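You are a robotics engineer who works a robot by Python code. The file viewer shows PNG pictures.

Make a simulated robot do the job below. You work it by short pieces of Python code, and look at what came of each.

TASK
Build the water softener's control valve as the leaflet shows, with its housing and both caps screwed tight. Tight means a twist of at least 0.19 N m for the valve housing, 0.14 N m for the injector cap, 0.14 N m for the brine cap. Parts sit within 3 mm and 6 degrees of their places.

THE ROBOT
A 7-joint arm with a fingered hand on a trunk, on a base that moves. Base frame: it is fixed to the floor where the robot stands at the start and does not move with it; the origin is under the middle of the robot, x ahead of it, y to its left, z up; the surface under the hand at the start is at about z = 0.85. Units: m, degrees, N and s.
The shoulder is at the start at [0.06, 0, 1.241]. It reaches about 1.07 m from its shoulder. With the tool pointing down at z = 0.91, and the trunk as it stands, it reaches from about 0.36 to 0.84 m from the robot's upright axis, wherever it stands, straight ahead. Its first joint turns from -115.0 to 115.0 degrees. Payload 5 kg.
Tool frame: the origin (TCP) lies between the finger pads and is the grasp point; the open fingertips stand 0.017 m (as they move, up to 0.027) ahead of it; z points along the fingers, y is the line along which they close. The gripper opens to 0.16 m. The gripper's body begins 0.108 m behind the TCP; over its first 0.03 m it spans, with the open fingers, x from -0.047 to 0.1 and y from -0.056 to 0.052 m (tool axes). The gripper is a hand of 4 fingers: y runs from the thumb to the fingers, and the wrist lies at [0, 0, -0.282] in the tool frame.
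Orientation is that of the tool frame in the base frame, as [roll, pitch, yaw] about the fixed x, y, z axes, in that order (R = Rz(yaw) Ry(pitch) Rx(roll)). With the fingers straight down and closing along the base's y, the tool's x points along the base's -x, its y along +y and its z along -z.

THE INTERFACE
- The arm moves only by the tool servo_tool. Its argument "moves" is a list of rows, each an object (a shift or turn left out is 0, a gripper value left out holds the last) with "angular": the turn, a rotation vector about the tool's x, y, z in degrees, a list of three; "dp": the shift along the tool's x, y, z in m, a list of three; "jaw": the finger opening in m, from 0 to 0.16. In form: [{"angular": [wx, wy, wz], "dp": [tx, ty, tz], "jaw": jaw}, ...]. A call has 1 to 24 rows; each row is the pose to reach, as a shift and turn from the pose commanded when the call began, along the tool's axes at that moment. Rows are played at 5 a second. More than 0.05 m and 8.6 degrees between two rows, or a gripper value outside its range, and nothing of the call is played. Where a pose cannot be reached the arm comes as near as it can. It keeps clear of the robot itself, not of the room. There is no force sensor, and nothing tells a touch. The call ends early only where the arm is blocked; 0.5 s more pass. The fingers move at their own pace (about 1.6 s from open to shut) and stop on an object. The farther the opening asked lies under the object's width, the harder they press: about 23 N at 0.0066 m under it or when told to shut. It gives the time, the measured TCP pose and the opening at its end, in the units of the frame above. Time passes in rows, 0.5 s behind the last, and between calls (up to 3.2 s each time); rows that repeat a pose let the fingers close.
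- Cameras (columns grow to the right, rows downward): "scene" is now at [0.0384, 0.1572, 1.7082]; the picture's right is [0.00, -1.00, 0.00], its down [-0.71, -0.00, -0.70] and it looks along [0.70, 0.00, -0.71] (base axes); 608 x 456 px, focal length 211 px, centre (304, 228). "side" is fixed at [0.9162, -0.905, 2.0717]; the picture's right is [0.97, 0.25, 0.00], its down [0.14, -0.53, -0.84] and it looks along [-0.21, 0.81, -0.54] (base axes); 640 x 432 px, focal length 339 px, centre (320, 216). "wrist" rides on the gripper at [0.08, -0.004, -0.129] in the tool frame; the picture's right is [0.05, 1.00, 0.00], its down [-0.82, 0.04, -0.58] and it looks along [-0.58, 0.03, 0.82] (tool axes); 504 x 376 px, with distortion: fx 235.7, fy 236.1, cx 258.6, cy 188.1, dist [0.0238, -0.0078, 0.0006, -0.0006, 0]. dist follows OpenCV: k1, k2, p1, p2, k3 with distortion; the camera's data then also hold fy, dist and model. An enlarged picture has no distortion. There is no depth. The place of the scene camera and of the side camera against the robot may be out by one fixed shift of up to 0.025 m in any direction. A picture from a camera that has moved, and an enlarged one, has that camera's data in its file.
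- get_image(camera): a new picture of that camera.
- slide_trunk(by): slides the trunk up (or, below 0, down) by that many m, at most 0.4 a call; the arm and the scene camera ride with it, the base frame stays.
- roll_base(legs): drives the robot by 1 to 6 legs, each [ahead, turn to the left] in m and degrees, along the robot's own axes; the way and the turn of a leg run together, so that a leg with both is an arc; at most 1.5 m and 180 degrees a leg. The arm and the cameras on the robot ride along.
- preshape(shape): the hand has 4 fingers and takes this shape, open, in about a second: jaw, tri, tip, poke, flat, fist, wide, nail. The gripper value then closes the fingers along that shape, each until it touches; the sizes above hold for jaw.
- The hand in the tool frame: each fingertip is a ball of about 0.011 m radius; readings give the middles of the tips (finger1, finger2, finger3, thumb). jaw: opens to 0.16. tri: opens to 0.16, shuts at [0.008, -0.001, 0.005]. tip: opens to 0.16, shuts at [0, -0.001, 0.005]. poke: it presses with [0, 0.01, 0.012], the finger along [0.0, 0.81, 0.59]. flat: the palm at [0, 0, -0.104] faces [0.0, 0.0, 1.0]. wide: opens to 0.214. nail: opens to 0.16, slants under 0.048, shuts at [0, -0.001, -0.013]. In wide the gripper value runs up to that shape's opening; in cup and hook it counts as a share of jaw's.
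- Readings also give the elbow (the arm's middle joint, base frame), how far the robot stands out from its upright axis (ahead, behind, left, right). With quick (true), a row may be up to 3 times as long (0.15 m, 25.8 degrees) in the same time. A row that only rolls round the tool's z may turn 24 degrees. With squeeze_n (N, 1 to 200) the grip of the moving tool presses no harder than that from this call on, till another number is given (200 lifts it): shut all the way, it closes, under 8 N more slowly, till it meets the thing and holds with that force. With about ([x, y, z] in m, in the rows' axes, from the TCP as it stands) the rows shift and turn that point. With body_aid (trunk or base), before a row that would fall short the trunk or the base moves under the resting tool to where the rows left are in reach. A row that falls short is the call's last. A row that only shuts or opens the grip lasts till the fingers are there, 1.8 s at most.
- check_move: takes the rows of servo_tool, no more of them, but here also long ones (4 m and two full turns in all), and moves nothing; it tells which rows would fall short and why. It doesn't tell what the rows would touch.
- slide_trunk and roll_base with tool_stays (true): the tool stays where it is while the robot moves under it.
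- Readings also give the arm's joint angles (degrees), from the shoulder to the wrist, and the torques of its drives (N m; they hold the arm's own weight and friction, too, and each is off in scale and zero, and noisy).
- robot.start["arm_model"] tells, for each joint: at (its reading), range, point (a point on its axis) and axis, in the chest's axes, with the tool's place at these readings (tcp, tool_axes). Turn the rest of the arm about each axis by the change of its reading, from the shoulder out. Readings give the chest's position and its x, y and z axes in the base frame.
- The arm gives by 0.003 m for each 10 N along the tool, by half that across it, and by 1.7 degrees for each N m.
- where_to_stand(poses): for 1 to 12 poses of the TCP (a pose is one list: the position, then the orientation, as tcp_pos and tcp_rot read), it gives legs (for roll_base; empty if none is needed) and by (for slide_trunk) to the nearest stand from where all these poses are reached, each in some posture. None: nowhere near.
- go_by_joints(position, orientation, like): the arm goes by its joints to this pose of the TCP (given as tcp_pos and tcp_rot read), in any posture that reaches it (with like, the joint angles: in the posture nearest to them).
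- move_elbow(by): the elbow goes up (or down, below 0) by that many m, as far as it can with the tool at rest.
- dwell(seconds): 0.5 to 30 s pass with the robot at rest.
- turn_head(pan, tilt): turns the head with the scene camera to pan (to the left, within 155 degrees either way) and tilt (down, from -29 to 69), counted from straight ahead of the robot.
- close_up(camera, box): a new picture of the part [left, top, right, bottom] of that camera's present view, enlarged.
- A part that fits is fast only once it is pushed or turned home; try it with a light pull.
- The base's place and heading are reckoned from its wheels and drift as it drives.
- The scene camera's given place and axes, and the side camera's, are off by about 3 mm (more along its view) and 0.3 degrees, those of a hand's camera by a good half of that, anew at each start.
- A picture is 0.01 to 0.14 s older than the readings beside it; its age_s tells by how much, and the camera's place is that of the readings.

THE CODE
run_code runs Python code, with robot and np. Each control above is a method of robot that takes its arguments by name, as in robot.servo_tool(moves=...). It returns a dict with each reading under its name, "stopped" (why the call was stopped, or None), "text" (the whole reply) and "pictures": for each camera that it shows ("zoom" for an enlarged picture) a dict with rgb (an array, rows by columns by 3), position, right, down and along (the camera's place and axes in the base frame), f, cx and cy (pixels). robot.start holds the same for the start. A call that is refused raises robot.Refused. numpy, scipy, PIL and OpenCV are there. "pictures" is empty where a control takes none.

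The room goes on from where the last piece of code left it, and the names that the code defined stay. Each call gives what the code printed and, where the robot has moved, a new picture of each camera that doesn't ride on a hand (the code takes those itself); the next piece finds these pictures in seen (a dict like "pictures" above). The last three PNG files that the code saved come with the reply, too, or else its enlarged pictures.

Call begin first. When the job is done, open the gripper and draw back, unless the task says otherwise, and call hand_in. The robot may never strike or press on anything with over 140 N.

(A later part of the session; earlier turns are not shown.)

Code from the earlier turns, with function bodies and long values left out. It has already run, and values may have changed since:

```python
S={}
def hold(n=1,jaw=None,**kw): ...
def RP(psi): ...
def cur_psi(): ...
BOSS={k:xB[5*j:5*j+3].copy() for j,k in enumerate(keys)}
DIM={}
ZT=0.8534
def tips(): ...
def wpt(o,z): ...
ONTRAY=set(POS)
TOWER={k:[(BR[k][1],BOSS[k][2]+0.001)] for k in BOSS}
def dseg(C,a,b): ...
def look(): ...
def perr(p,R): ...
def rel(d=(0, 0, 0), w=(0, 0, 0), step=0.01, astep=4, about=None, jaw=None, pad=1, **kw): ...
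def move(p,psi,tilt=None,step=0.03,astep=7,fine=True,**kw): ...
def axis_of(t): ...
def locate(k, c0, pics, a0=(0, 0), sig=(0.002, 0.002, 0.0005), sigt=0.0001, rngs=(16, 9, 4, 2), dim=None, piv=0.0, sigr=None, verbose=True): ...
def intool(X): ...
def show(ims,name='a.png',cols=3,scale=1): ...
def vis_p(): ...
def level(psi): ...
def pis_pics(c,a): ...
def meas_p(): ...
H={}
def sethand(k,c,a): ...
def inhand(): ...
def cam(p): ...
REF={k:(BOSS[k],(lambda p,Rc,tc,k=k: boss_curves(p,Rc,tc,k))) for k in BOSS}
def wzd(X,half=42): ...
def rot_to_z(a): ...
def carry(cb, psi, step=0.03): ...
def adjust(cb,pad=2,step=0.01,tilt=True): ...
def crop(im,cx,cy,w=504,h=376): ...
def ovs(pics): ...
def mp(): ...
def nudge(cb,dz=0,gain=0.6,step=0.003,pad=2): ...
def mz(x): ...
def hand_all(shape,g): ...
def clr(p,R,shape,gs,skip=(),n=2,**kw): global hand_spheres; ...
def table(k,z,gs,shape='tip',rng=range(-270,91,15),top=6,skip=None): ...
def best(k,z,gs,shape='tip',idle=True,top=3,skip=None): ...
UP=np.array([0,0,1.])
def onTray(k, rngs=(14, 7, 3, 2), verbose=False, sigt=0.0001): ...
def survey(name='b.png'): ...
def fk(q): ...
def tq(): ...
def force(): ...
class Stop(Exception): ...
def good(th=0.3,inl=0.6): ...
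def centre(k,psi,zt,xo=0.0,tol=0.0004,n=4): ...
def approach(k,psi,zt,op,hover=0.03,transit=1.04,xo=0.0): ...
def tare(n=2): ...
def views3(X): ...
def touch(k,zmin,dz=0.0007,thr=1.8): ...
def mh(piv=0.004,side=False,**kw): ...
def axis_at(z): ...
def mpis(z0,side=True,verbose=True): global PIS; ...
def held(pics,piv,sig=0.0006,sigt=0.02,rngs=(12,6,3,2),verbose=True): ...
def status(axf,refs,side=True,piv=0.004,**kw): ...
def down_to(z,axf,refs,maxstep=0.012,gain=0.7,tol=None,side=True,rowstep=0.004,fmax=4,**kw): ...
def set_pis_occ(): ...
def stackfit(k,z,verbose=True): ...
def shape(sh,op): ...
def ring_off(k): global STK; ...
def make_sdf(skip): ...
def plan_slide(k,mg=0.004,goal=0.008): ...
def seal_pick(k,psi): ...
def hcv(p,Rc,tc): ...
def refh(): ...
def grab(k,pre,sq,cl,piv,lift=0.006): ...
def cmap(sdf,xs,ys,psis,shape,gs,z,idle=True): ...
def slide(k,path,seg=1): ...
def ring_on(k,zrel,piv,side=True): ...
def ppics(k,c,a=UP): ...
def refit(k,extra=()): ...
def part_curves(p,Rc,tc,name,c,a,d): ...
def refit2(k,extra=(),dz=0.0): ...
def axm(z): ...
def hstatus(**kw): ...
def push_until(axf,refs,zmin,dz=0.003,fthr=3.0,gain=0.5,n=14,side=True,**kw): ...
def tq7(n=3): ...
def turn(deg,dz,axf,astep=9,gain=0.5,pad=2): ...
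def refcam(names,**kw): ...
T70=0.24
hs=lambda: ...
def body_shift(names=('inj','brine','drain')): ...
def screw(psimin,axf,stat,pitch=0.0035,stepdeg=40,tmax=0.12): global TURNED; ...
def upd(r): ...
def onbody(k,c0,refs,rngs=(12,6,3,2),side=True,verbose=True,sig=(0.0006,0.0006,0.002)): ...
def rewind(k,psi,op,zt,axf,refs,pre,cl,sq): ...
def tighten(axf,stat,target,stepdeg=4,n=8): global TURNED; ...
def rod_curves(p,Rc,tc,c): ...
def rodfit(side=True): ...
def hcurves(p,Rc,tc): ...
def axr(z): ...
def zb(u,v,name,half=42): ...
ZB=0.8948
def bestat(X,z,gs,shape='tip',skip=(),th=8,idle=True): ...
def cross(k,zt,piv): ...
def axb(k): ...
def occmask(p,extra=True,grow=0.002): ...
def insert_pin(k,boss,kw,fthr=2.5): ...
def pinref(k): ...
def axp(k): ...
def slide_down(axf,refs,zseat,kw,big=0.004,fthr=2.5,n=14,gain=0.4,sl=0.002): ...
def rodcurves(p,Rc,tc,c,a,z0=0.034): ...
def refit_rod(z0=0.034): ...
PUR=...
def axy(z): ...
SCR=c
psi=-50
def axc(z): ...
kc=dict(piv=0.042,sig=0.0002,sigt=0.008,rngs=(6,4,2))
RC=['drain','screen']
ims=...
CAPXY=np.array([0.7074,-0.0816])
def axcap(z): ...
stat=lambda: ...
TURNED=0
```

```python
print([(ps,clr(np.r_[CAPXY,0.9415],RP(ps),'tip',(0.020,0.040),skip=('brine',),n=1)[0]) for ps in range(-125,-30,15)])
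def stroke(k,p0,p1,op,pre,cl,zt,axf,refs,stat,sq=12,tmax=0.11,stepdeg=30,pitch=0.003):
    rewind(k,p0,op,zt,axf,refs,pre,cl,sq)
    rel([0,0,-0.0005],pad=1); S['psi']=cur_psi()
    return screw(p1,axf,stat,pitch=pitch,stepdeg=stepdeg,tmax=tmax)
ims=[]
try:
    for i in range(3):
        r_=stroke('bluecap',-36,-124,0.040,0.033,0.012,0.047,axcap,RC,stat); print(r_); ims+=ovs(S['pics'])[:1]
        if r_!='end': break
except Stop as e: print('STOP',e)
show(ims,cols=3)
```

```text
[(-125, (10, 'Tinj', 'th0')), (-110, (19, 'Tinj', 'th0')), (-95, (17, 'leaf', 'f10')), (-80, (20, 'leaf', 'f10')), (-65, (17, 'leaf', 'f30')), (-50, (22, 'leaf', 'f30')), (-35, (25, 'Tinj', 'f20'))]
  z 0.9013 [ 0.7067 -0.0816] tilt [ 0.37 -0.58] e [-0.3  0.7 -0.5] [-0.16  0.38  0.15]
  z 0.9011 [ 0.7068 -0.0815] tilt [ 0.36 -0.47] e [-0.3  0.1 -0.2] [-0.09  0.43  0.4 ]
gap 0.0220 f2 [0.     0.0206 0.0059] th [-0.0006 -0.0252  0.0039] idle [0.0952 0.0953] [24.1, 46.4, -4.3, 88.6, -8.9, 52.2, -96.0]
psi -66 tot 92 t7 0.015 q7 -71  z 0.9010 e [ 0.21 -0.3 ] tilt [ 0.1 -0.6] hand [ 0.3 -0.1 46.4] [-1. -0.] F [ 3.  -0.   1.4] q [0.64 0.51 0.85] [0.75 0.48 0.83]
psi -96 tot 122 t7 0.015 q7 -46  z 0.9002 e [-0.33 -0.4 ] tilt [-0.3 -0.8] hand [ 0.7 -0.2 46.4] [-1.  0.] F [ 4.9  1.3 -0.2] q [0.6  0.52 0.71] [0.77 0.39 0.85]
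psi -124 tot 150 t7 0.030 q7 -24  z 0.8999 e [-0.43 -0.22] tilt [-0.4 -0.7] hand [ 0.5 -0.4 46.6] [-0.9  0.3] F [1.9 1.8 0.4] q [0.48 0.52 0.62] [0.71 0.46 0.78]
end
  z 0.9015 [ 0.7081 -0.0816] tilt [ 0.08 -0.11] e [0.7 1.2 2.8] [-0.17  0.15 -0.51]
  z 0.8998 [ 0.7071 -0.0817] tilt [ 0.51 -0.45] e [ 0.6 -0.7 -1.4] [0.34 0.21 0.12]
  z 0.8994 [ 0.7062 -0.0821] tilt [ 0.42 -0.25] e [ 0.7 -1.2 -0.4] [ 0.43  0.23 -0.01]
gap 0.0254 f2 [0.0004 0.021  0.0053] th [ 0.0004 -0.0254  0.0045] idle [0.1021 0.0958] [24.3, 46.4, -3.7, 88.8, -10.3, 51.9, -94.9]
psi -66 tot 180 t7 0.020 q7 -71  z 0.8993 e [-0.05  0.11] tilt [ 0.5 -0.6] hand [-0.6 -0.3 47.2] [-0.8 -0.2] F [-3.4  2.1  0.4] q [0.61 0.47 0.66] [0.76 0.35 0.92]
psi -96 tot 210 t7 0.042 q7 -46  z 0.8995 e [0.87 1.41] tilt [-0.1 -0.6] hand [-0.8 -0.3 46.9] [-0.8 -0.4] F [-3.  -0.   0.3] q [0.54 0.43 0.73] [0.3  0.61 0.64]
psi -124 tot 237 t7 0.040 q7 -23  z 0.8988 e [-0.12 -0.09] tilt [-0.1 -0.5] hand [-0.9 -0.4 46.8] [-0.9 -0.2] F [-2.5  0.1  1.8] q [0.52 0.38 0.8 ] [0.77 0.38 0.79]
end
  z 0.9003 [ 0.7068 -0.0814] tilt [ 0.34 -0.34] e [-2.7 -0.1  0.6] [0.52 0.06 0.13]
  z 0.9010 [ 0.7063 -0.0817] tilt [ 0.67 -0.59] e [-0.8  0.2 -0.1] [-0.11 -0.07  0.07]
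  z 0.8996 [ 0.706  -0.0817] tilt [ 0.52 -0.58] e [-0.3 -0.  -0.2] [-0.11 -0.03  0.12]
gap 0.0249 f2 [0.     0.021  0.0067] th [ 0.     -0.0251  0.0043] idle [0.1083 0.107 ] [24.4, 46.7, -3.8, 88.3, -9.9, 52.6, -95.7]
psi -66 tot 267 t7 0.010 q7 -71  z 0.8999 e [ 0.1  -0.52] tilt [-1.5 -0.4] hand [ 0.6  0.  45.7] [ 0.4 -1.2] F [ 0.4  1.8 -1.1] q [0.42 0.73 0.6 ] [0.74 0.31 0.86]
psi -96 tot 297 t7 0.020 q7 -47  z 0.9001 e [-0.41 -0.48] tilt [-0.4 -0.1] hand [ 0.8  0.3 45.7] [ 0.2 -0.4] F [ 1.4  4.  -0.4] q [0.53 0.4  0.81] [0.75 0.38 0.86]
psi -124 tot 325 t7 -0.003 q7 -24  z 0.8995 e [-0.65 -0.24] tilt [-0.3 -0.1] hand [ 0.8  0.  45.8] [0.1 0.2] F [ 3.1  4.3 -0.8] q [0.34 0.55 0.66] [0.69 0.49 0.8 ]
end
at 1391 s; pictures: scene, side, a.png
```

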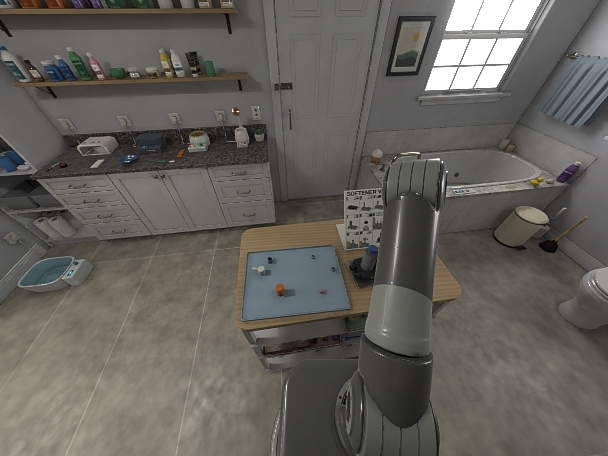

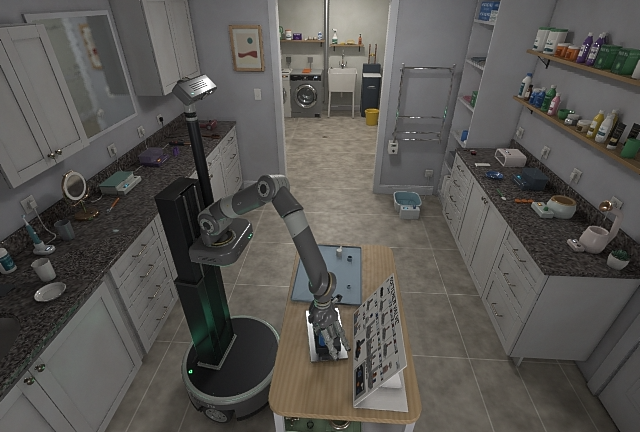

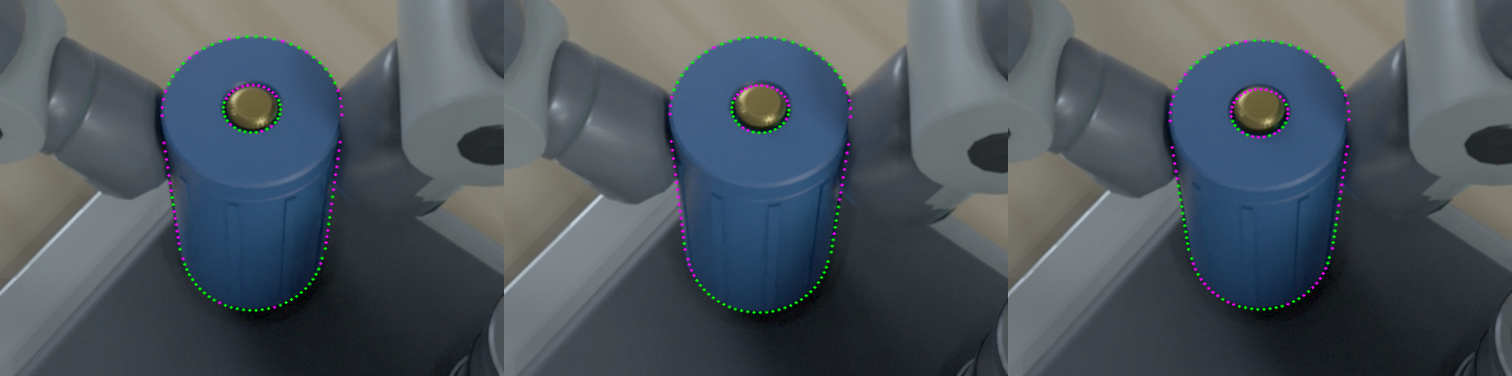

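```python
CAPXY=np.array([0.7073,-0.0816]); ims=[]
try:
    for i in range(4):
        r_=stroke('bluecap',-36,-124,0.040,0.033,0.012,0.047,axcap,RC,stat,pitch=0.002); print(r_); ims+=ovs(S['pics'])[:1]
        if r_!='end': break
except Stop as e: print('STOP',e)
show(ims,cols=2)
```

```text
z 0.9006 [ 0.7062 -0.0822] tilt [ 0.75 -0.2 ] e [-1.2  0.1 -0.2] [-0.28 -0.07 -0.39]
  z 0.9004 [ 0.7074 -0.0816] tilt [0.14 0.06] e [0.3 0.8 1.3] [-0.35  0.08 -0.17]
  z 0.8990 [ 0.7067 -0.0824] tilt [ 0.28 -0.32] e [-0.6 -0.3 -0.4] [-0.3   0.02 -0.16]
gap 0.0237 f2 [0.0003 0.0211 0.0055] th [ 0.0001 -0.0253  0.0039] idle [0.0965 0.0955] [24.5, 46.8, -3.9, 88.1, -9.5, 52.9, -96.4]
psi -66 tot 355 t7 0.023 q7 -71  z 0.8986 e [-0.12  0.13] tilt [ 0.1 -0.1] hand [-0.1 -0.6 47. ] [-0.3  0.3] F [ 0.5 -2.2 -0.3] q [0.64 0.73 0.65] [0.8  0.31 0.87]
psi -96 tot 385 t7 0.070 q7 -47  z 0.8989 e [-0.32 -0.33] tilt [-0.1 -0.4] hand [ 0.3  0.1 47. ] [-0.5  0.2] F [ 3.2 -1.2  0.1] q [0.56 0.62 0.7 ] [0.74 0.39 0.85]
psi -124 tot 413 t7 0.010 q7 -24  z 0.8982 e [-0.3  -0.13] tilt [-0.1 -0.3] hand [ 0.1  0.  47. ] [-0.6  0.4] F [ 1.8 -1.8 -0.5] q [0.46 0.5  0.79] [0.69 0.42 0.79]
end
  z 0.8986 [ 0.7071 -0.0817] tilt [ 0.35 -0.34] e [-0.2  0.6 -0.4] [-0.22  0.51 -0.39]
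  z 0.8998 [ 0.7065 -0.0819] tilt [ 0.66 -0.41] e [ 1.  -0.1  0.3] [-0.19 -0.12  0.17]
  z 0.8993 [ 0.7067 -0.0815] tilt [ 0.4  -0.33] e [-0.3  0.   0.1] [-0.18  0.01  0.27]
gap 0.0239 f2 [0.0004 0.0211 0.006 ] th [-0.0008 -0.0247  0.0045] idle [0.1026 0.0977] [24.0, 46.9, -4.4, 88.1, -9.1, 52.7, -96.2]
psi -66 tot 443 t7 -0.045 q7 -71  z 0.8983 e [-0.24  1.35] tilt [-0.1 -0.3] hand [ 0.2 -0.4 45.7] [ 0.  -0.2] F [-0.7  0.9  0.7] q [0.62 0.43 0.78] [0.32 1.13 0.47]
psi -97 tot 473 t7 0.073 q7 -46  z 0.8983 e [-0.4  -0.34] tilt [-0.2 -0.3] hand [ 0.1 -0.4 45.6] [-0.1 -0. ] F [ 1.2 -2.3 -0. ] q [0.6  0.61 0.67] [0.76 0.41 0.87]
psi -124 tot 501 t7 0.015 q7 -23  z 0.8978 e [-0.57 -0.05] tilt [-0.2 -0.1] hand [ 0.3  0.  45.8] [-0.4 -0.1] F [ 2.5 -1.9 -1.8] q [0.49 0.58 0.7 ] [0.71 0.37 0.85]
end
  z 0.8990 [ 0.7074 -0.0809] tilt [ 0.42 -0.27] e [-1.1 -0.1  0.7] [-0.09  0.1  -0.06]
  z 0.8987 [ 0.7067 -0.0817] tilt [ 0.42 -0.19] e [-0.   0.2  0.8] [-0.17  0.14  0.25]
  z 0.8988 [ 0.7067 -0.0822] tilt [ 0.33 -0.28] e [ 0.   0.2 -1.3] [-0.13  0.12  0.17]
gap 0.0249 f2 [-0.0003  0.022   0.0064] th [-0.0002 -0.0239  0.004 ] idle [0.1039 0.1052] [24.7, 46.6, -3.5, 88.4, -10.0, 52.5, -95.6]
psi -66 tot 531 t7 -0.012 q7 -71  z 0.8974 e [-0.07  0.04] tilt [ 0.2 -0.5] hand [ 0.4  0.  47.6] [-0.8  0.1] F [-0.8  0.3  0. ] q [0.62 0.58 0.65] [0.77 0.31 0.86]
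psi -96 tot 561 t7 0.013 q7 -46  z 0.8992 e [-0.73  0.87] tilt [-0.1 -0.6] hand [ 0.5 -0.1 47.5] [-0.9  0.4] F [ 0.5  1.  -0.5] q [0.61 0.47 0.69] [0.3  0.74 0.57]
psi -124 tot 588 t7 0.003 q7 -23  z 0.8974 e [-0.38  0.05] tilt [-0.1 -0.3] hand [ 0.2  0.1 47.4] [-1.   0.2] F [ 0.3 -1.1 -1.5] q [0.48 0.57 0.77] [0.78 0.4  0.76]
end
  z 0.8980 [ 0.7069 -0.0815] tilt [ 0.28 -0.33] e [ 0.3 -0.5  0.2] [ 0.39  0.47 -0.34]
gap 0.0252 f2 [0.0002 0.0218 0.0054] th [ 0.0002 -0.0241  0.0036] idle [0.0957 0.0951] [24.5, 46.6, -3.4, 89.0, -10.0, 51.2, -95.1]
psi -66 tot 618 t7 0.008 q7 -71  z 0.8975 e [-0.05 -0.21] tilt [-0.1 -0.4] hand [-0.  -0.1 45.9] [-0.8 -0.1] F [0.9 1.1 2.2] q [0.63 0.61 0.67] [0.79 0.32 0.85]
psi -96 tot 648 t7 0.000 q7 -46  z 0.8978 e [1.31 0.43] tilt [1.5 0.2] hand [-1.  -1.4 45.8] [0.1 1.2] F [-0.5  2.  -1. ] q [0.44 0.77 0.6 ] [0.79 0.48 0.83]
psi -124 tot 676 t7 -0.042 q7 -23  z 0.8973 e [-0.38 -0.27] tilt [ 0.1 -0.3] hand [-0.3 -0.4 46.2] [-0.6  0.2] F [-1.1  2.1 -0.5] q [0.41 0.48 0.75] [0.68 0.45 0.81]
end
at 1457 s; pictures: scene, side, a.png
```

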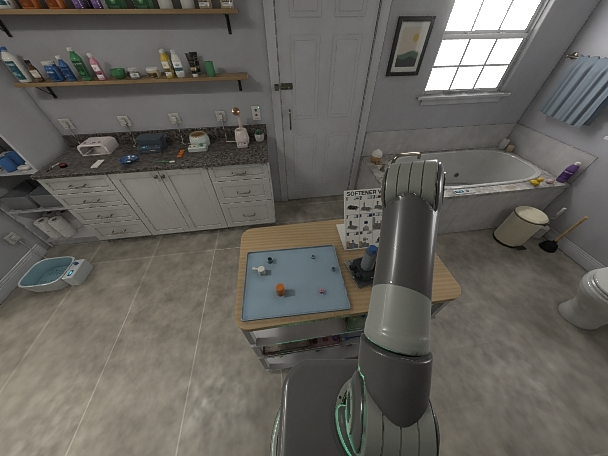

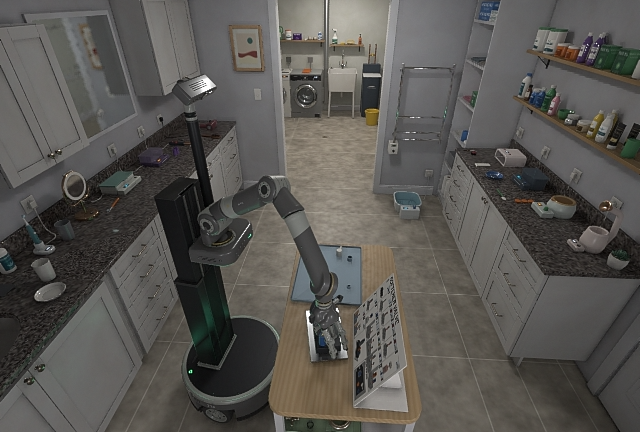

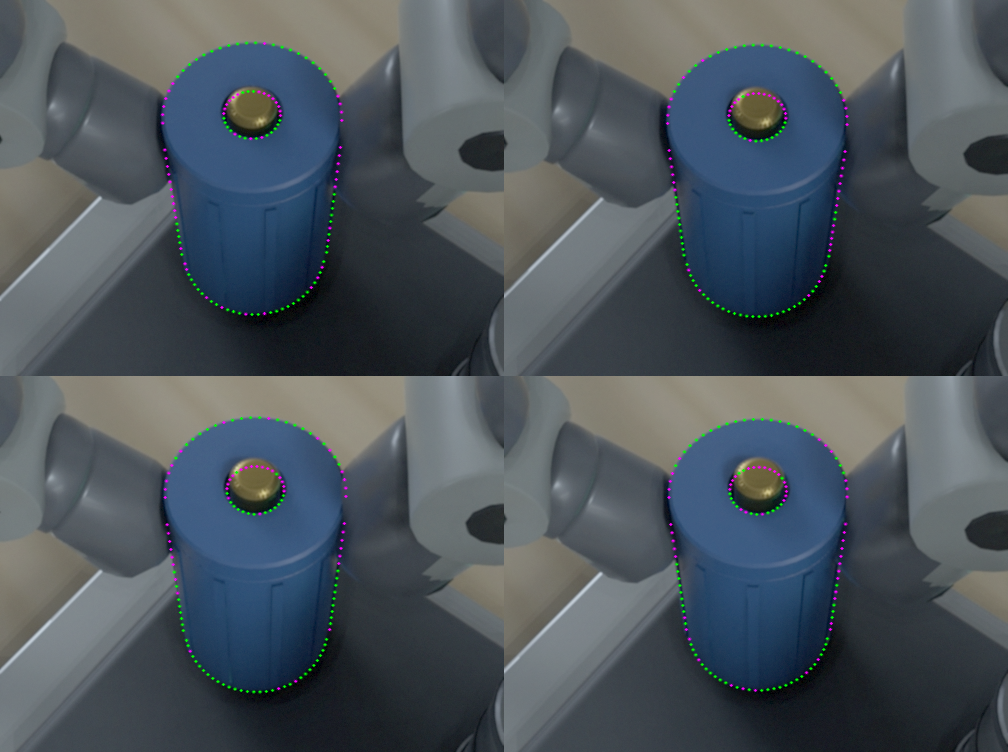

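```python
ims=[]
try:
    for i in range(6):
        r_=stroke('bluecap',-36,-124,0.040,0.033,0.012,0.047,axcap,RC,stat,pitch=0.002,stepdeg=30 if TURNED<900 else 18,tmax=0.10,sq=12 if TURNED<900 else 16); print(r_); ims+=ovs(S['pics'])[:1]
        if r_!='end': break
except Stop as e: print('STOP',e)
show(ims+ovs(S['pics'])[1:],cols=3)
```

```text
z 0.8975 [ 0.7068 -0.0817] tilt [ 0.38 -0.25] e [-1.1  0.1  0.3] [ 0.42  0.39 -0.41]
  z 0.8972 [ 0.7071 -0.0816] tilt [ 0.24 -0.15] e [-0.6 -0.   0.1] [-0.08  0.35  0.19]
gap 0.0243 f2 [0.0002 0.0205 0.0063] th [-0.0002 -0.0246  0.0046] idle [0.095  0.0968] [24.9, 46.8, -3.2, 88.5, -10.0, 51.9, -95.4]
psi -67 tot 706 t7 0.005 q7 -71  z 0.8967 e [-0.1  -0.18] tilt [-0.1 -0.3] hand [ 0.9  0.  46.2] [-0.5  0. ] F [ 3.   3.3 -0.9] q [0.63 0.49 0.7 ] [0.77 0.33 0.85]
psi -96 tot 736 t7 -0.002 q7 -46  z 0.8969 e [-0.25 -0.39] tilt [ 0.  -0.6] hand [ 1.   0.3 46.3] [-0.5 -0.1] F [ 4.5  2.7 -0.3] q [0.57 0.47 0.72] [0.77 0.45 0.84]
psi -124 tot 764 t7 0.030 q7 -24  z 0.8962 e [-0.38 -0.17] tilt [-0.2 -0.4] hand [ 0.8 -0.2 46.5] [-0.4  0.2] F [ 4.4  1.6 -0.7] q [0.53 0.58 0.7 ] [0.69 0.38 0.83]
end
  z 0.8977 [ 0.7065 -0.0818] tilt [ 0.55 -0.56] e [-1.  -1.3 -0.3] [-0.08 -0.   -0.34]
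  z 0.8975 [ 0.7076 -0.081 ] tilt [-0.02 -0.18] e [-0.4  1.1  1.2] [-0.07  0.21  0.38]
  z 0.8972 [ 0.7068 -0.0817] tilt [ 0.32 -0.36] e [-0.2 -0.1 -0.7] [-0.03  0.06  0.46]
gap 0.0249 f2 [-0.0001  0.0216  0.0062] th [-0.0003 -0.0255  0.0041] idle [0.0937 0.1019] [24.4, 46.9, -3.8, 88.3, -9.7, 52.3, -95.4]
psi -66 tot 794 t7 0.045 q7 -70  z 0.8972 e [-0.05 -0.42] tilt [ 0.  -0.5] hand [ 0.1  0.3 46.9] [-0.2 -0.2] F [-0.2 -0.2 -0.4] q [0.59 0.46 0.81] [0.64 0.56 0.83]
psi -96 tot 824 t7 0.033 q7 -47  z 0.8961 e [-0.22 -0.03] tilt [-0.2 -0.4] hand [ 0.  -0.  46.8] [-0.2  0.1] F [ 3.   1.4 -1.7] q [0.64 0.57 0.67] [0.76 0.5  0.87]
psi -124 tot 852 t7 0.013 q7 -24  z 0.8958 e [-0.57 -0.13] tilt [-0.3 -0.2] hand [-0.1 -0.  46.9] [-0.1  0.2] F [ 0.3 -0.8 -3.1] q [0.47 0.47 0.77] [0.76 0.37 0.78]
end
  z 0.8960 [ 0.7072 -0.0818] tilt [ 0.17 -0.04] e [-0.6  0.5  0. ] [-0.09 -0.08 -0.07]
  z 0.8960 [ 0.707  -0.0823] tilt [0.14 0.14] e [-0.5 -0.2  0.6] [-0.12 -0.15  0.14]
  z 0.8959 [ 0.7073 -0.0819] tilt [0.19 0.04] e [0.6 0.1 0.6] [-0.19 -0.11  0.08]
gap 0.0263 f2 [-0.0001  0.0214  0.0064] th [-0.0005 -0.024   0.0039] idle [0.1065 0.095 ] [25.0, 47.2, -3.0, 88.2, -10.5, 52.3, -95.2]
psi -66 tot 882 t7 0.038 q7 -71  z 0.8958 e [-0.17  0.04] tilt [ 0.1 -0. ] hand [-1.1 -0.3 45.8] [0.3 0.1] F [-2.  -1.4 -2.1] q [0.61 0.58 0.67] [0.8  0.29 0.84]
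psi -96 tot 912 t7 -0.012 q7 -46  z 0.8961 e [ 0.  -0.2] tilt [-0.1 -0.1] hand [-1.  -0.2 45.9] [ 0.2 -0.1] F [ 0.1  1.5 -0.1] q [0.58 0.48 0.77] [0.77 0.46 0.75]
psi -124 tot 940 t7 -0.015 q7 -24  z 0.8949 e [0.   1.52] tilt [-0.1 -0.2] hand [-1.1  0.  45.6] [0.2 0.1] F [ 0.3  0.4 -1.2] q [0.46 0.48 0.84] [0.33 0.85 0.55]
end
  z 0.8961 [ 0.7071 -0.0817] tilt [ 0.2  -0.03] e [-0.9 -1.7  0.2] [ 0.06 -0.06 -0.17]
  z 0.8963 [ 0.7078 -0.0825] tilt [0.06 0.11] e [-0.3 -0.1  0.4] [-0.03 -0.06 -0.09]
gap 0.0262 f2 [-0.0002  0.0223  0.0055] th [ 0.0001 -0.0247  0.0047] idle [0.0953 0.0947] [25.0, 47.1, -3.0, 88.2, -10.5, 52.3, -95.3]
psi -54 tot 958 t7 0.037 q7 -82  z 0.8962 e [ 0.09 -0.12] tilt [-0.1  0.2] hand [-0.4 -0.3 46.3] [0.4 0.2] F [-1.1 -2.2  0.3] q [0.58 0.48 0.79] [0.78 0.28 0.86]
psi -72 tot 976 t7 0.062 q7 -66  z 0.8957 e [-0.08 -0.37] tilt [-0.2 -0.1] hand [-0.4 -0.  46.2] [ 0.4 -0.1] F [-0.4 -1.3  0.7] q [0.6  0.46 0.79] [0.79 0.3  0.86]
psi -90 tot 994 t7 0.032 q7 -52  z 0.8952 e [-0.51 -0.07] tilt [-0.2 -0. ] hand [-0.4  0.5 46.2] [ 0.3 -0. ] F [ 2.5 -0.6  3.5] q [0.6  0.53 0.64] [0.68 0.38 0.87]
psi -108 tot 1012 t7 -0.030 q7 -37  z 0.8956 e [-0.6  -0.24] tilt [-0.2  0. ] hand [-0.2  0.8 46.3] [ 0.2 -0. ] F [3.7 0.2 1.1] q [0.52 0.53 0.83] [0.77 0.38 0.8 ]
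psi -124 tot 1028 t7 -0.007 q7 -24  z 0.8962 e [1.1 0.7] tilt [ 0. -0.] hand [-0.2  0.6 46.4] [0.3 0.2] F [4.3 0.9 0.5] q [0.43 0.28 0.81] [0.3  0.87 0.57]
end
  z 0.8955 [ 0.7072 -0.0816] tilt [-0.02 -0.07] e [-0.4 -0.4 -0.6] [-0.11 -0.09  0.1 ]
  z 0.8951 [ 0.7074 -0.0819] tilt [0.17 0.02] e [-0.4 -0.1 -0.9] [ 0.42 -0.04  0.13]
  z 0.8956 [ 0.7068 -0.0818] tilt [ 0.26 -0.35] e [ 0.6 -0.1 -0.1] [ 0.28 -0.09  0.31]
gap 0.0230 f2 [-0.0004  0.0213  0.0058] th [ 0.0004 -0.0252  0.004 ] idle [0.0957 0.096 ] [24.0, 47.2, -4.1, 88.4, -9.7, 51.8, -95.1]
psi -54 tot 1046 t7 0.025 q7 -80  z 0.8952 e [0.51 0.26] tilt [-0.8 -0.2] hand [ 0.2 -0.7 45.3] [ 0.3 -0.8] F [-1.   3.  -0.8] q [0.38 0.93 0.52] [0.79 0.36 0.86]
psi -72 tot 1064 t7 0.060 q7 -66  z 0.8952 e [-0.22  0.29] tilt [-1.2 -0.2] hand [ 0.3  0.1 45.4] [ 0.2 -1.2] F [ 0.   3.2 -0.3] q [0.41 0.77 0.55] [0.71 0.47 0.78]
psi -89 tot 1082 t7 0.191 q7 -52  z 0.8943 e [-0.47  0.27] tilt [-0.4 -0.2] hand [ 1.2 -0.2 45.7] [-0.1 -0.4] F [ 0.7 -1.4 -2.2] q [0.65 0.59 0.65] [0.72 0.37 0.87]
torque
at 1545 s; pictures: scene, side, a.png
```

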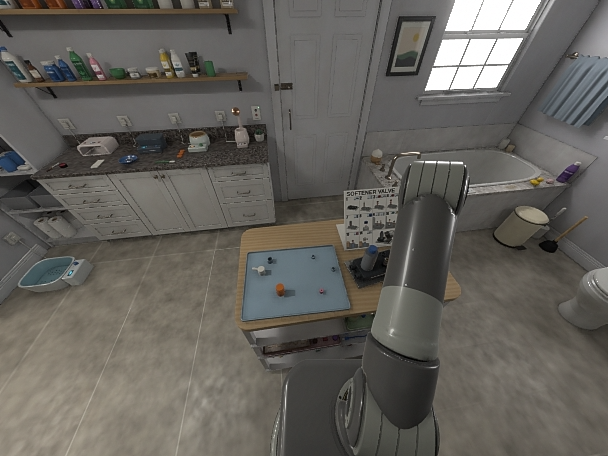

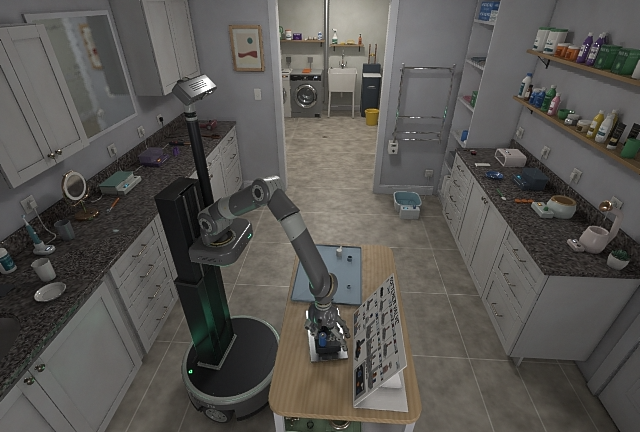

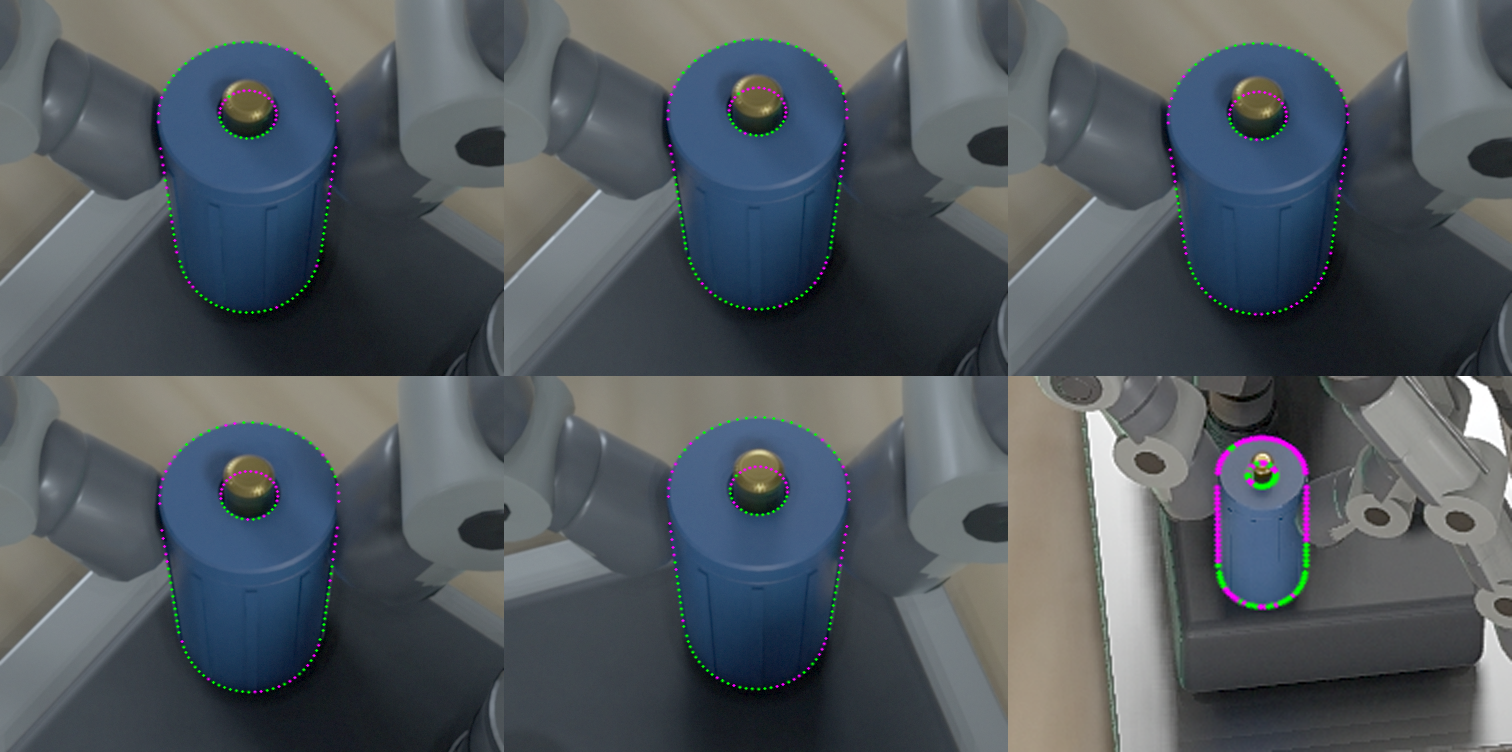

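```python
print('t',tq7(16)-T70)
ims=tighten(axcap,stat,0.255,stepdeg=4,n=6)
t1=tq7(20); print('final',t1-T70,tips())
show(ims,cols=3)
```

```text
t 0.20187500000000003
psi -89.3 tot 1082 torque 0.172  z 0.8942 e [-0.68  0.3 ] tilt [-0.3 -0.1] hand [ 1.2 -0.1 45.7] [-0.1 -0.2] F [ 0.7 -1.4 -2.2] q [0.59 0.54 0.77] [0.74 0.42 0.84]
psi -93.8 tot 1086 torque 0.220  z 0.8947 e [-0.21  0.04] tilt [-0.2 -0.2] hand [ 1.2 -0.4 45.6] [-0.4 -0.2] F [ 0.8 -2.4 -1.8] q [0.6  0.46 0.66] [0.77 0.44 0.86]
psi -97.7 tot 1090 torque 0.249  z 0.8947 e [0.82 1.59] tilt [-0.1 -0.5] hand [ 1.3 -0.6 45.4] [-0.6 -0.1] F [-0.9 -1.3 -1. ] q [0.58 0.33 0.78] [0.29 0.63 0.6 ]
psi -101.2 tot 1094 torque 0.285  z 0.8947 e [-0.32  0.21] tilt [-0.  -0.2] hand [ 1.3 -0.7 45.6] [-0.3 -0.2] F [ 0.5  0.1 -1.1] q [0.62 0.61 0.59] [0.77 0.43 0.81]
final 0.3155 gap 0.0239 f2 [-0.0004  0.0213  0.0058] th [ 0.     -0.0243  0.0042] idle [0.0944 0.0961]
at 1569 s; pictures: scene, side, a.png
```

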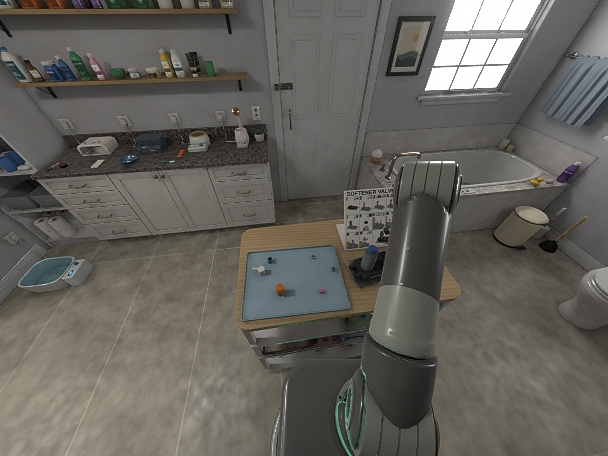

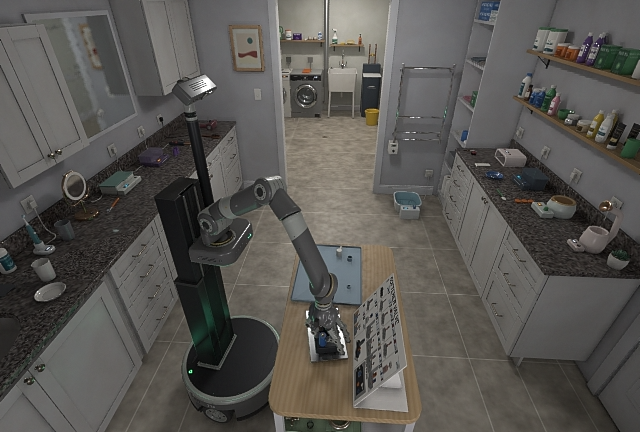

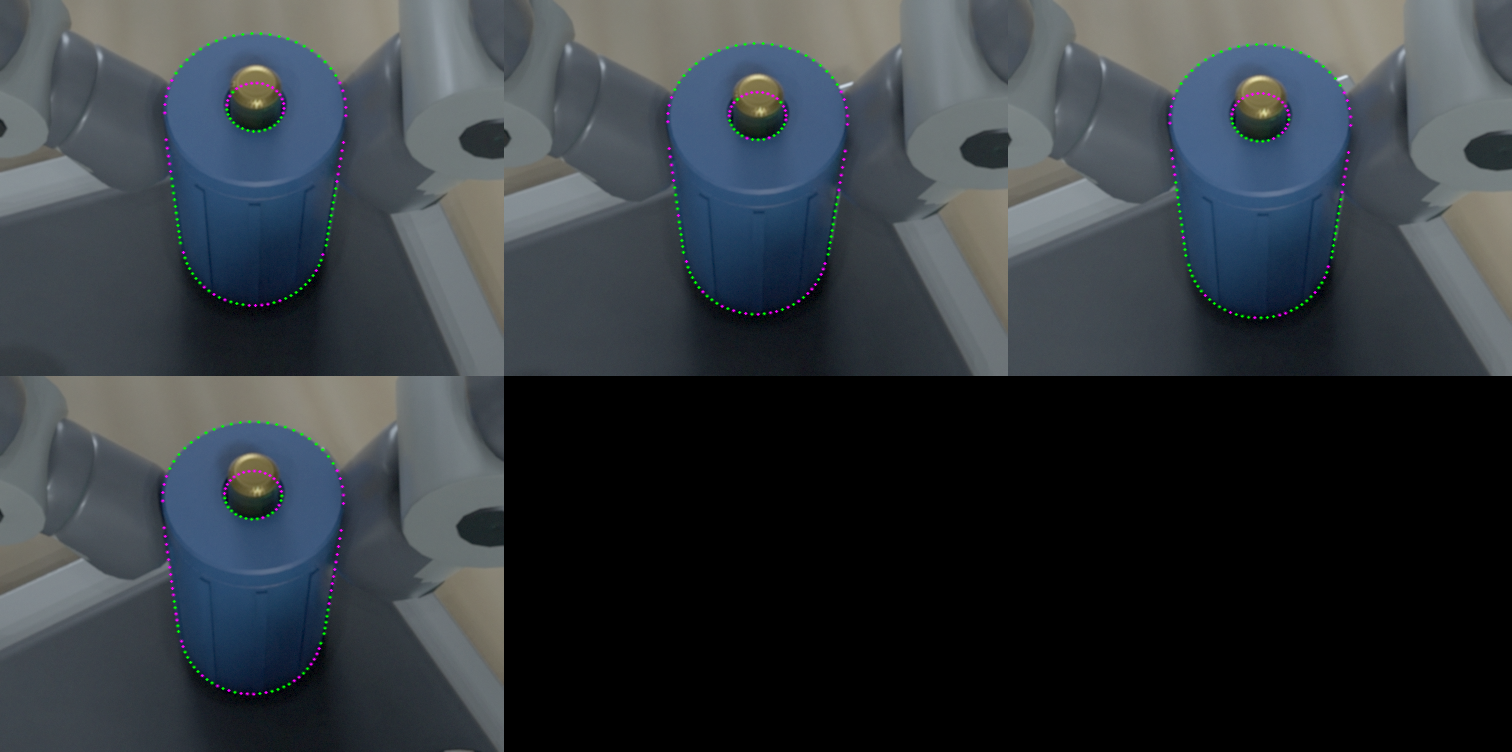

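```python
hold(4,jaw=0.040,squeeze_n=200); H.clear(); look(); t0=tq7(16); print('zero',t0,'=> torque',t1-t0)
rel([0,0,0.035],step=0.006,pad=2)
c,a=onbody('bluecap',np.r_[CAPXY,ZB],RC,rngs=(6,4,2)); BLU=c; ims=ovs(S['pics'])
TOWER['brine']=[(0.0148,0.9452),(0.004,0.951)]
rel([0,0,0.10],step=0.015,pad=1)
for z in (0.9435,):
    bestat(BOSS['inj'],z,(0.028,0.044),'tip',skip=('inj',),th=4)
    print([(ps,clr(np.r_[BOSS['inj'][:2],z],RP(ps),'tip',(0.028,0.044),skip=('inj',),n=1)[0]) for ps in range(-140,-40,5)])
best('orange',ZT+0.049,(0.028,0.046),'tip',idle=True,top=2)
show(ims,cols=2)
```

```text
zero 0.275625 => torque 0.279875
bluecap c [ 0.7078 -0.0816  0.895 ] tilt [-0.04  0.05] dr 0.03 q [0.76 0.59 0.66] sd [0.08 0.11 0.2 ] [0.11 0.14]
('inj',) tip z 0.944 -300..-215 (best -245: 32 Tdrain/th0) | -125..-50 (best -80: 30 Tdrain/f20)
[(-140, (-5, 'Tbrine', 'f20')), (-135, (-1, 'Tbrine', 'f20')), (-130, (3, 'Tbrine', 'f20')), (-125, (7, 'Tbrine', 'f20')), (-120, (10, 'Tbrine', 'f21')), (-115, (14, 'Tbrine', 'f20')), (-110, (18, 'Tbrine', 'f20')), (-105, (21, 'Tbrine', 'f20')), (-100, (24, 'Tbrine', 'f20')), (-95, (26, 'Tbrine', 'f20')), (-90, (28, 'leaf', 'f10')), (-85, (29, 'Tdrain', 'f20')), (-80, (30, 'Tdrain', 'f20')), (-75, (29, 'leaf', 'f30')), (-70, (28, 'leaf', 'f30')), (-65, (24, 'Tmain', 'f12')), (-60, (20, 'Tmain', 'f12')), (-55, (14, 'Tmain', 'f1in')), (-50, (7, 'Tmain', 'f1in')), (-45, (0, 'Tmain', 'f1in'))]
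orange tip idle-in -175: 54 pink/f30 | -135: 76 pink/f3in | -45: 17 elbow/f1in | 10: 51 rim/f30
at 1579 s; pictures: scene, side, a.png
```

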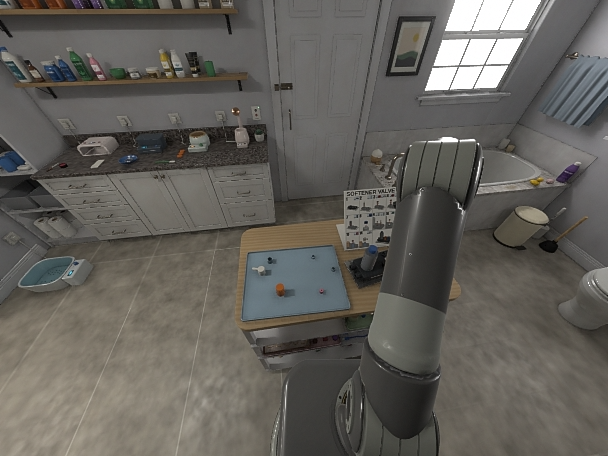

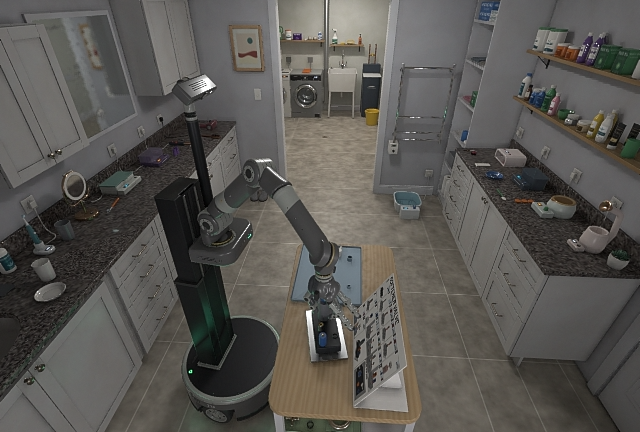

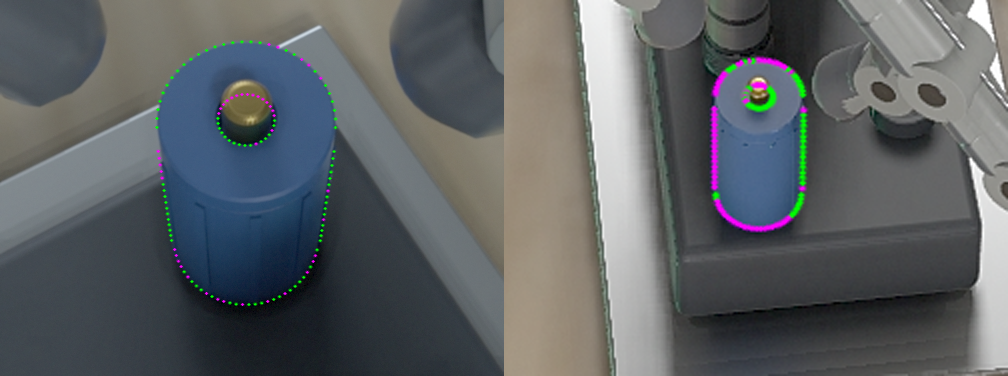

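```python
k='orange'; psi=-130
try:
    c,a,pics=approach(k,psi,0.0490,0.046,hover=0.035,transit=1.07)
except Stop as e: print('STOP',e)
show(ovs(S['pics'])+[S['w']['rgb']],cols=2)
```

```text
at [0.5542 0.4341 1.0692] err [-0.6 -1.3  0.8] [-0.13 -0.04  0.47] q [-49.4, 20.7, -22.2, 114.3, -3.8, 54.8, 49.0]
high [ 1.5 -0.6  0.2] [0.79 0.38 0.86]
at [0.5523 0.4316 0.9379] err [ 1.3  1.3 -0.5] [-0.1  -0.11 -0.1 ] q [-45.3, 35.0, -17.7, 116.7, 10.8, 36.2, 45.8]
hover [ 0.3 -1.1  0.3] [0.8  0.33 0.88]
 e [-1.74 -0.05 -4.36] lev [ 0.24  0.07 -0.16] q [0.83 0.36 0.86] F [ 0.5 -0.2 -1.2]
 e [-0.1  -0.28 -1.61] lev [ 0.32  0.03 -0.11] q [0.81 0.41 0.86] F [-0.1  0.5 -1.1]
 e [-0.18  0.06  0.41] lev [ 0.19  0.06 -0.15] q [0.78 0.34 0.88] F [-0.9  0.8 -0.6]
at 1591 s; pictures: scene, side, a.png
```

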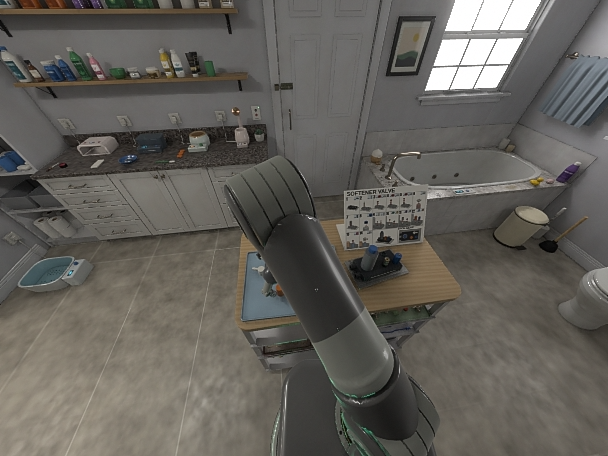

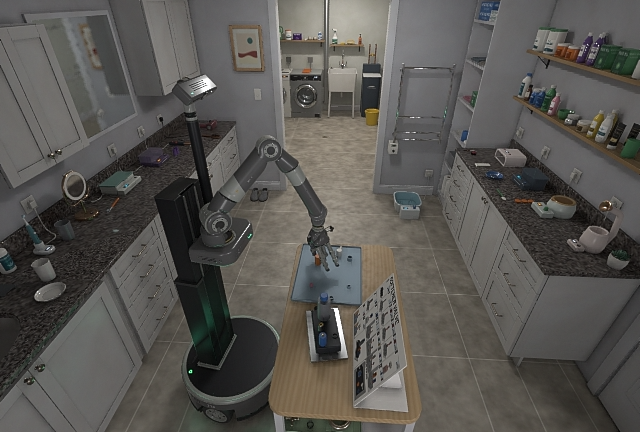

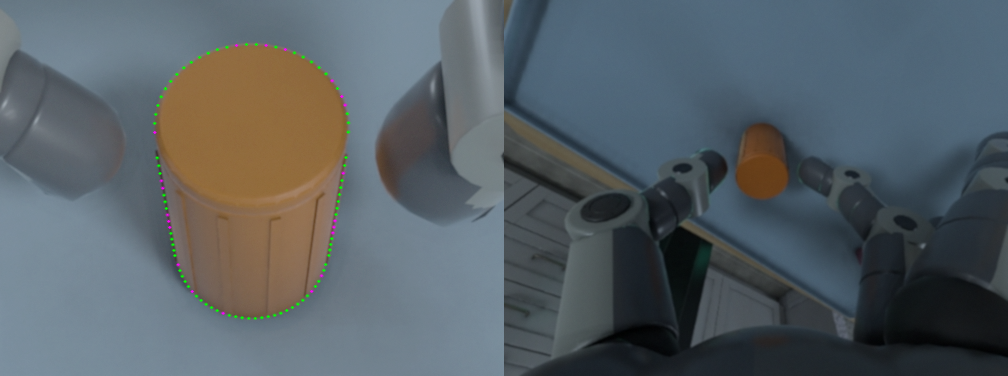

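```python
ko=dict(piv=0.044,sig=0.0003,sigt=0.012,rngs=(8,4,2))
REF['bluecap']=(np.r_[BLU[:2],0.92],lambda p,Rc,tc: part_curves(p,Rc,tc,'bluecap',np.r_[0.7076,-0.0817,ZB],UP,np.array(DIM['bluecap']))[:-1],0.024)
RO=['inj','drain','screen','bluecap']
def axo(z): return np.r_[0.6868,-0.0277,z]
try:
    hold(2,jaw=0.041)
    grab('orange',0.037,8,0.016,0.044,lift=0.005); ims=S['g_ims']
    rel([0,0,0.003],pad=8); c,a=mh(0.044,sig=0.0004,sigt=0.03,rngs=(8,4,2)); good(0.2,0.6); ims+=ovs(S['pics'])
    if np.degrees(np.linalg.norm(H['a'][:2]))>6: raise Stop('tilt')
    ONTRAY.discard('orange')
    rel([0,0,0.06],step=0.012,pad=0)
    move(np.r_[S['p'][:2],1.11],psi,fine=False)
    carry(np.r_[BOSS['inj'][:2]+[0.004,-0.010],1.055],-62)
    c,a=mh(0.044,sig=0.0004,sigt=0.04); good(0.15,0.55)
    carry(np.r_[BOSS['inj'][:2],0.965],-62,step=0.015)
    tare(2)
    c,a,e,slip,rot,F=status(axo,RO,**ko)
except Stop as e: print('STOP',e)
show(ovs(S['pics'])+S['ovr'],cols=3)
```

```text
closed gap 0.0316 f2 [-0.0005  0.0253  0.0061] th [ 0.0001 -0.027   0.0037] idle [0.0973 0.0954] [-0.4  1.   0.4]
  on tray: hand [-0.   0.4 47.7] [-0.4  0.1] [0.64 0.24 0.92]
orange c [0.5544 0.4331 0.86  ] tilt [0.03 0.  ] dr 0.02 q [0.67 0.2  1.  ] sd [0.27 0.35 0.51] [0.28 0.35]
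   hand c [ 0.03  0.39 47.43] a [-0.18  0.15] gap 0.0316 f2 [-0.0005  0.0253  0.0061] th [ 0.0001 -0.027   0.0037] idle [0.0963 0.0954]
orange c [0.5547 0.4325 0.8632] tilt [0.05 0.08] dr 0.02 q [0.74 0.31 0.94] sd [0.16 0.21 0.29] [0.21 0.25]
   hand c [ 0.01  0.37 47.36] a [-0.06  0.12] gap 0.0316 f2 [-0.0005  0.0253  0.0061] th [ 0.0001 -0.027   0.0037] idle [0.0963 0.0954]
at [0.5538 0.4325 1.1104] err [-0.4 -0.5 -0.4] [ 0.27  0.07 -0.18] q [-52.0, 17.1, -24.9, 112.3, -7.9, 61.4, 48.1]
at [ 0.6887 -0.0407  1.1007] err [1.8 2.8 1.6] [ 0.01 -0.1   0.28] q [8.4, 31.4, -21.3, 92.1, -6.3, 69.2, -78.2]
orange c [ 0.688  -0.0403  1.0533] tilt [1.71 0.09] dr -0.01 q [0.69 0.21 0.98] sd [0.15 0.22 0.29] [0.21 0.26]
   hand c [ 0.67 -0.49 47.49] a [-0.74  1.58] gap 0.0300 f2 [-0.0005  0.0253  0.0061] th [ 0.0001 -0.027   0.0037] idle [0.0951 0.0954]
at [ 0.6871 -0.0266  1.014 ] err [-0.9 -1.5 -1.5] [-0.15  0.11 -0.04] q [8.6, 36.4, -19.5, 98.3, 2.8, 54.2, -76.7]
z 0.9669 e [-1.   -0.91] tilt [-0. -0.] hand [ 0.3 -0.7 47.8] [-0.7  1.7] F [-0.   0.1  0.2] q [0.53 0.6  0.62] [0.26 0.45 0.81]
at 1608 s; pictures: scene, side, a.png
```

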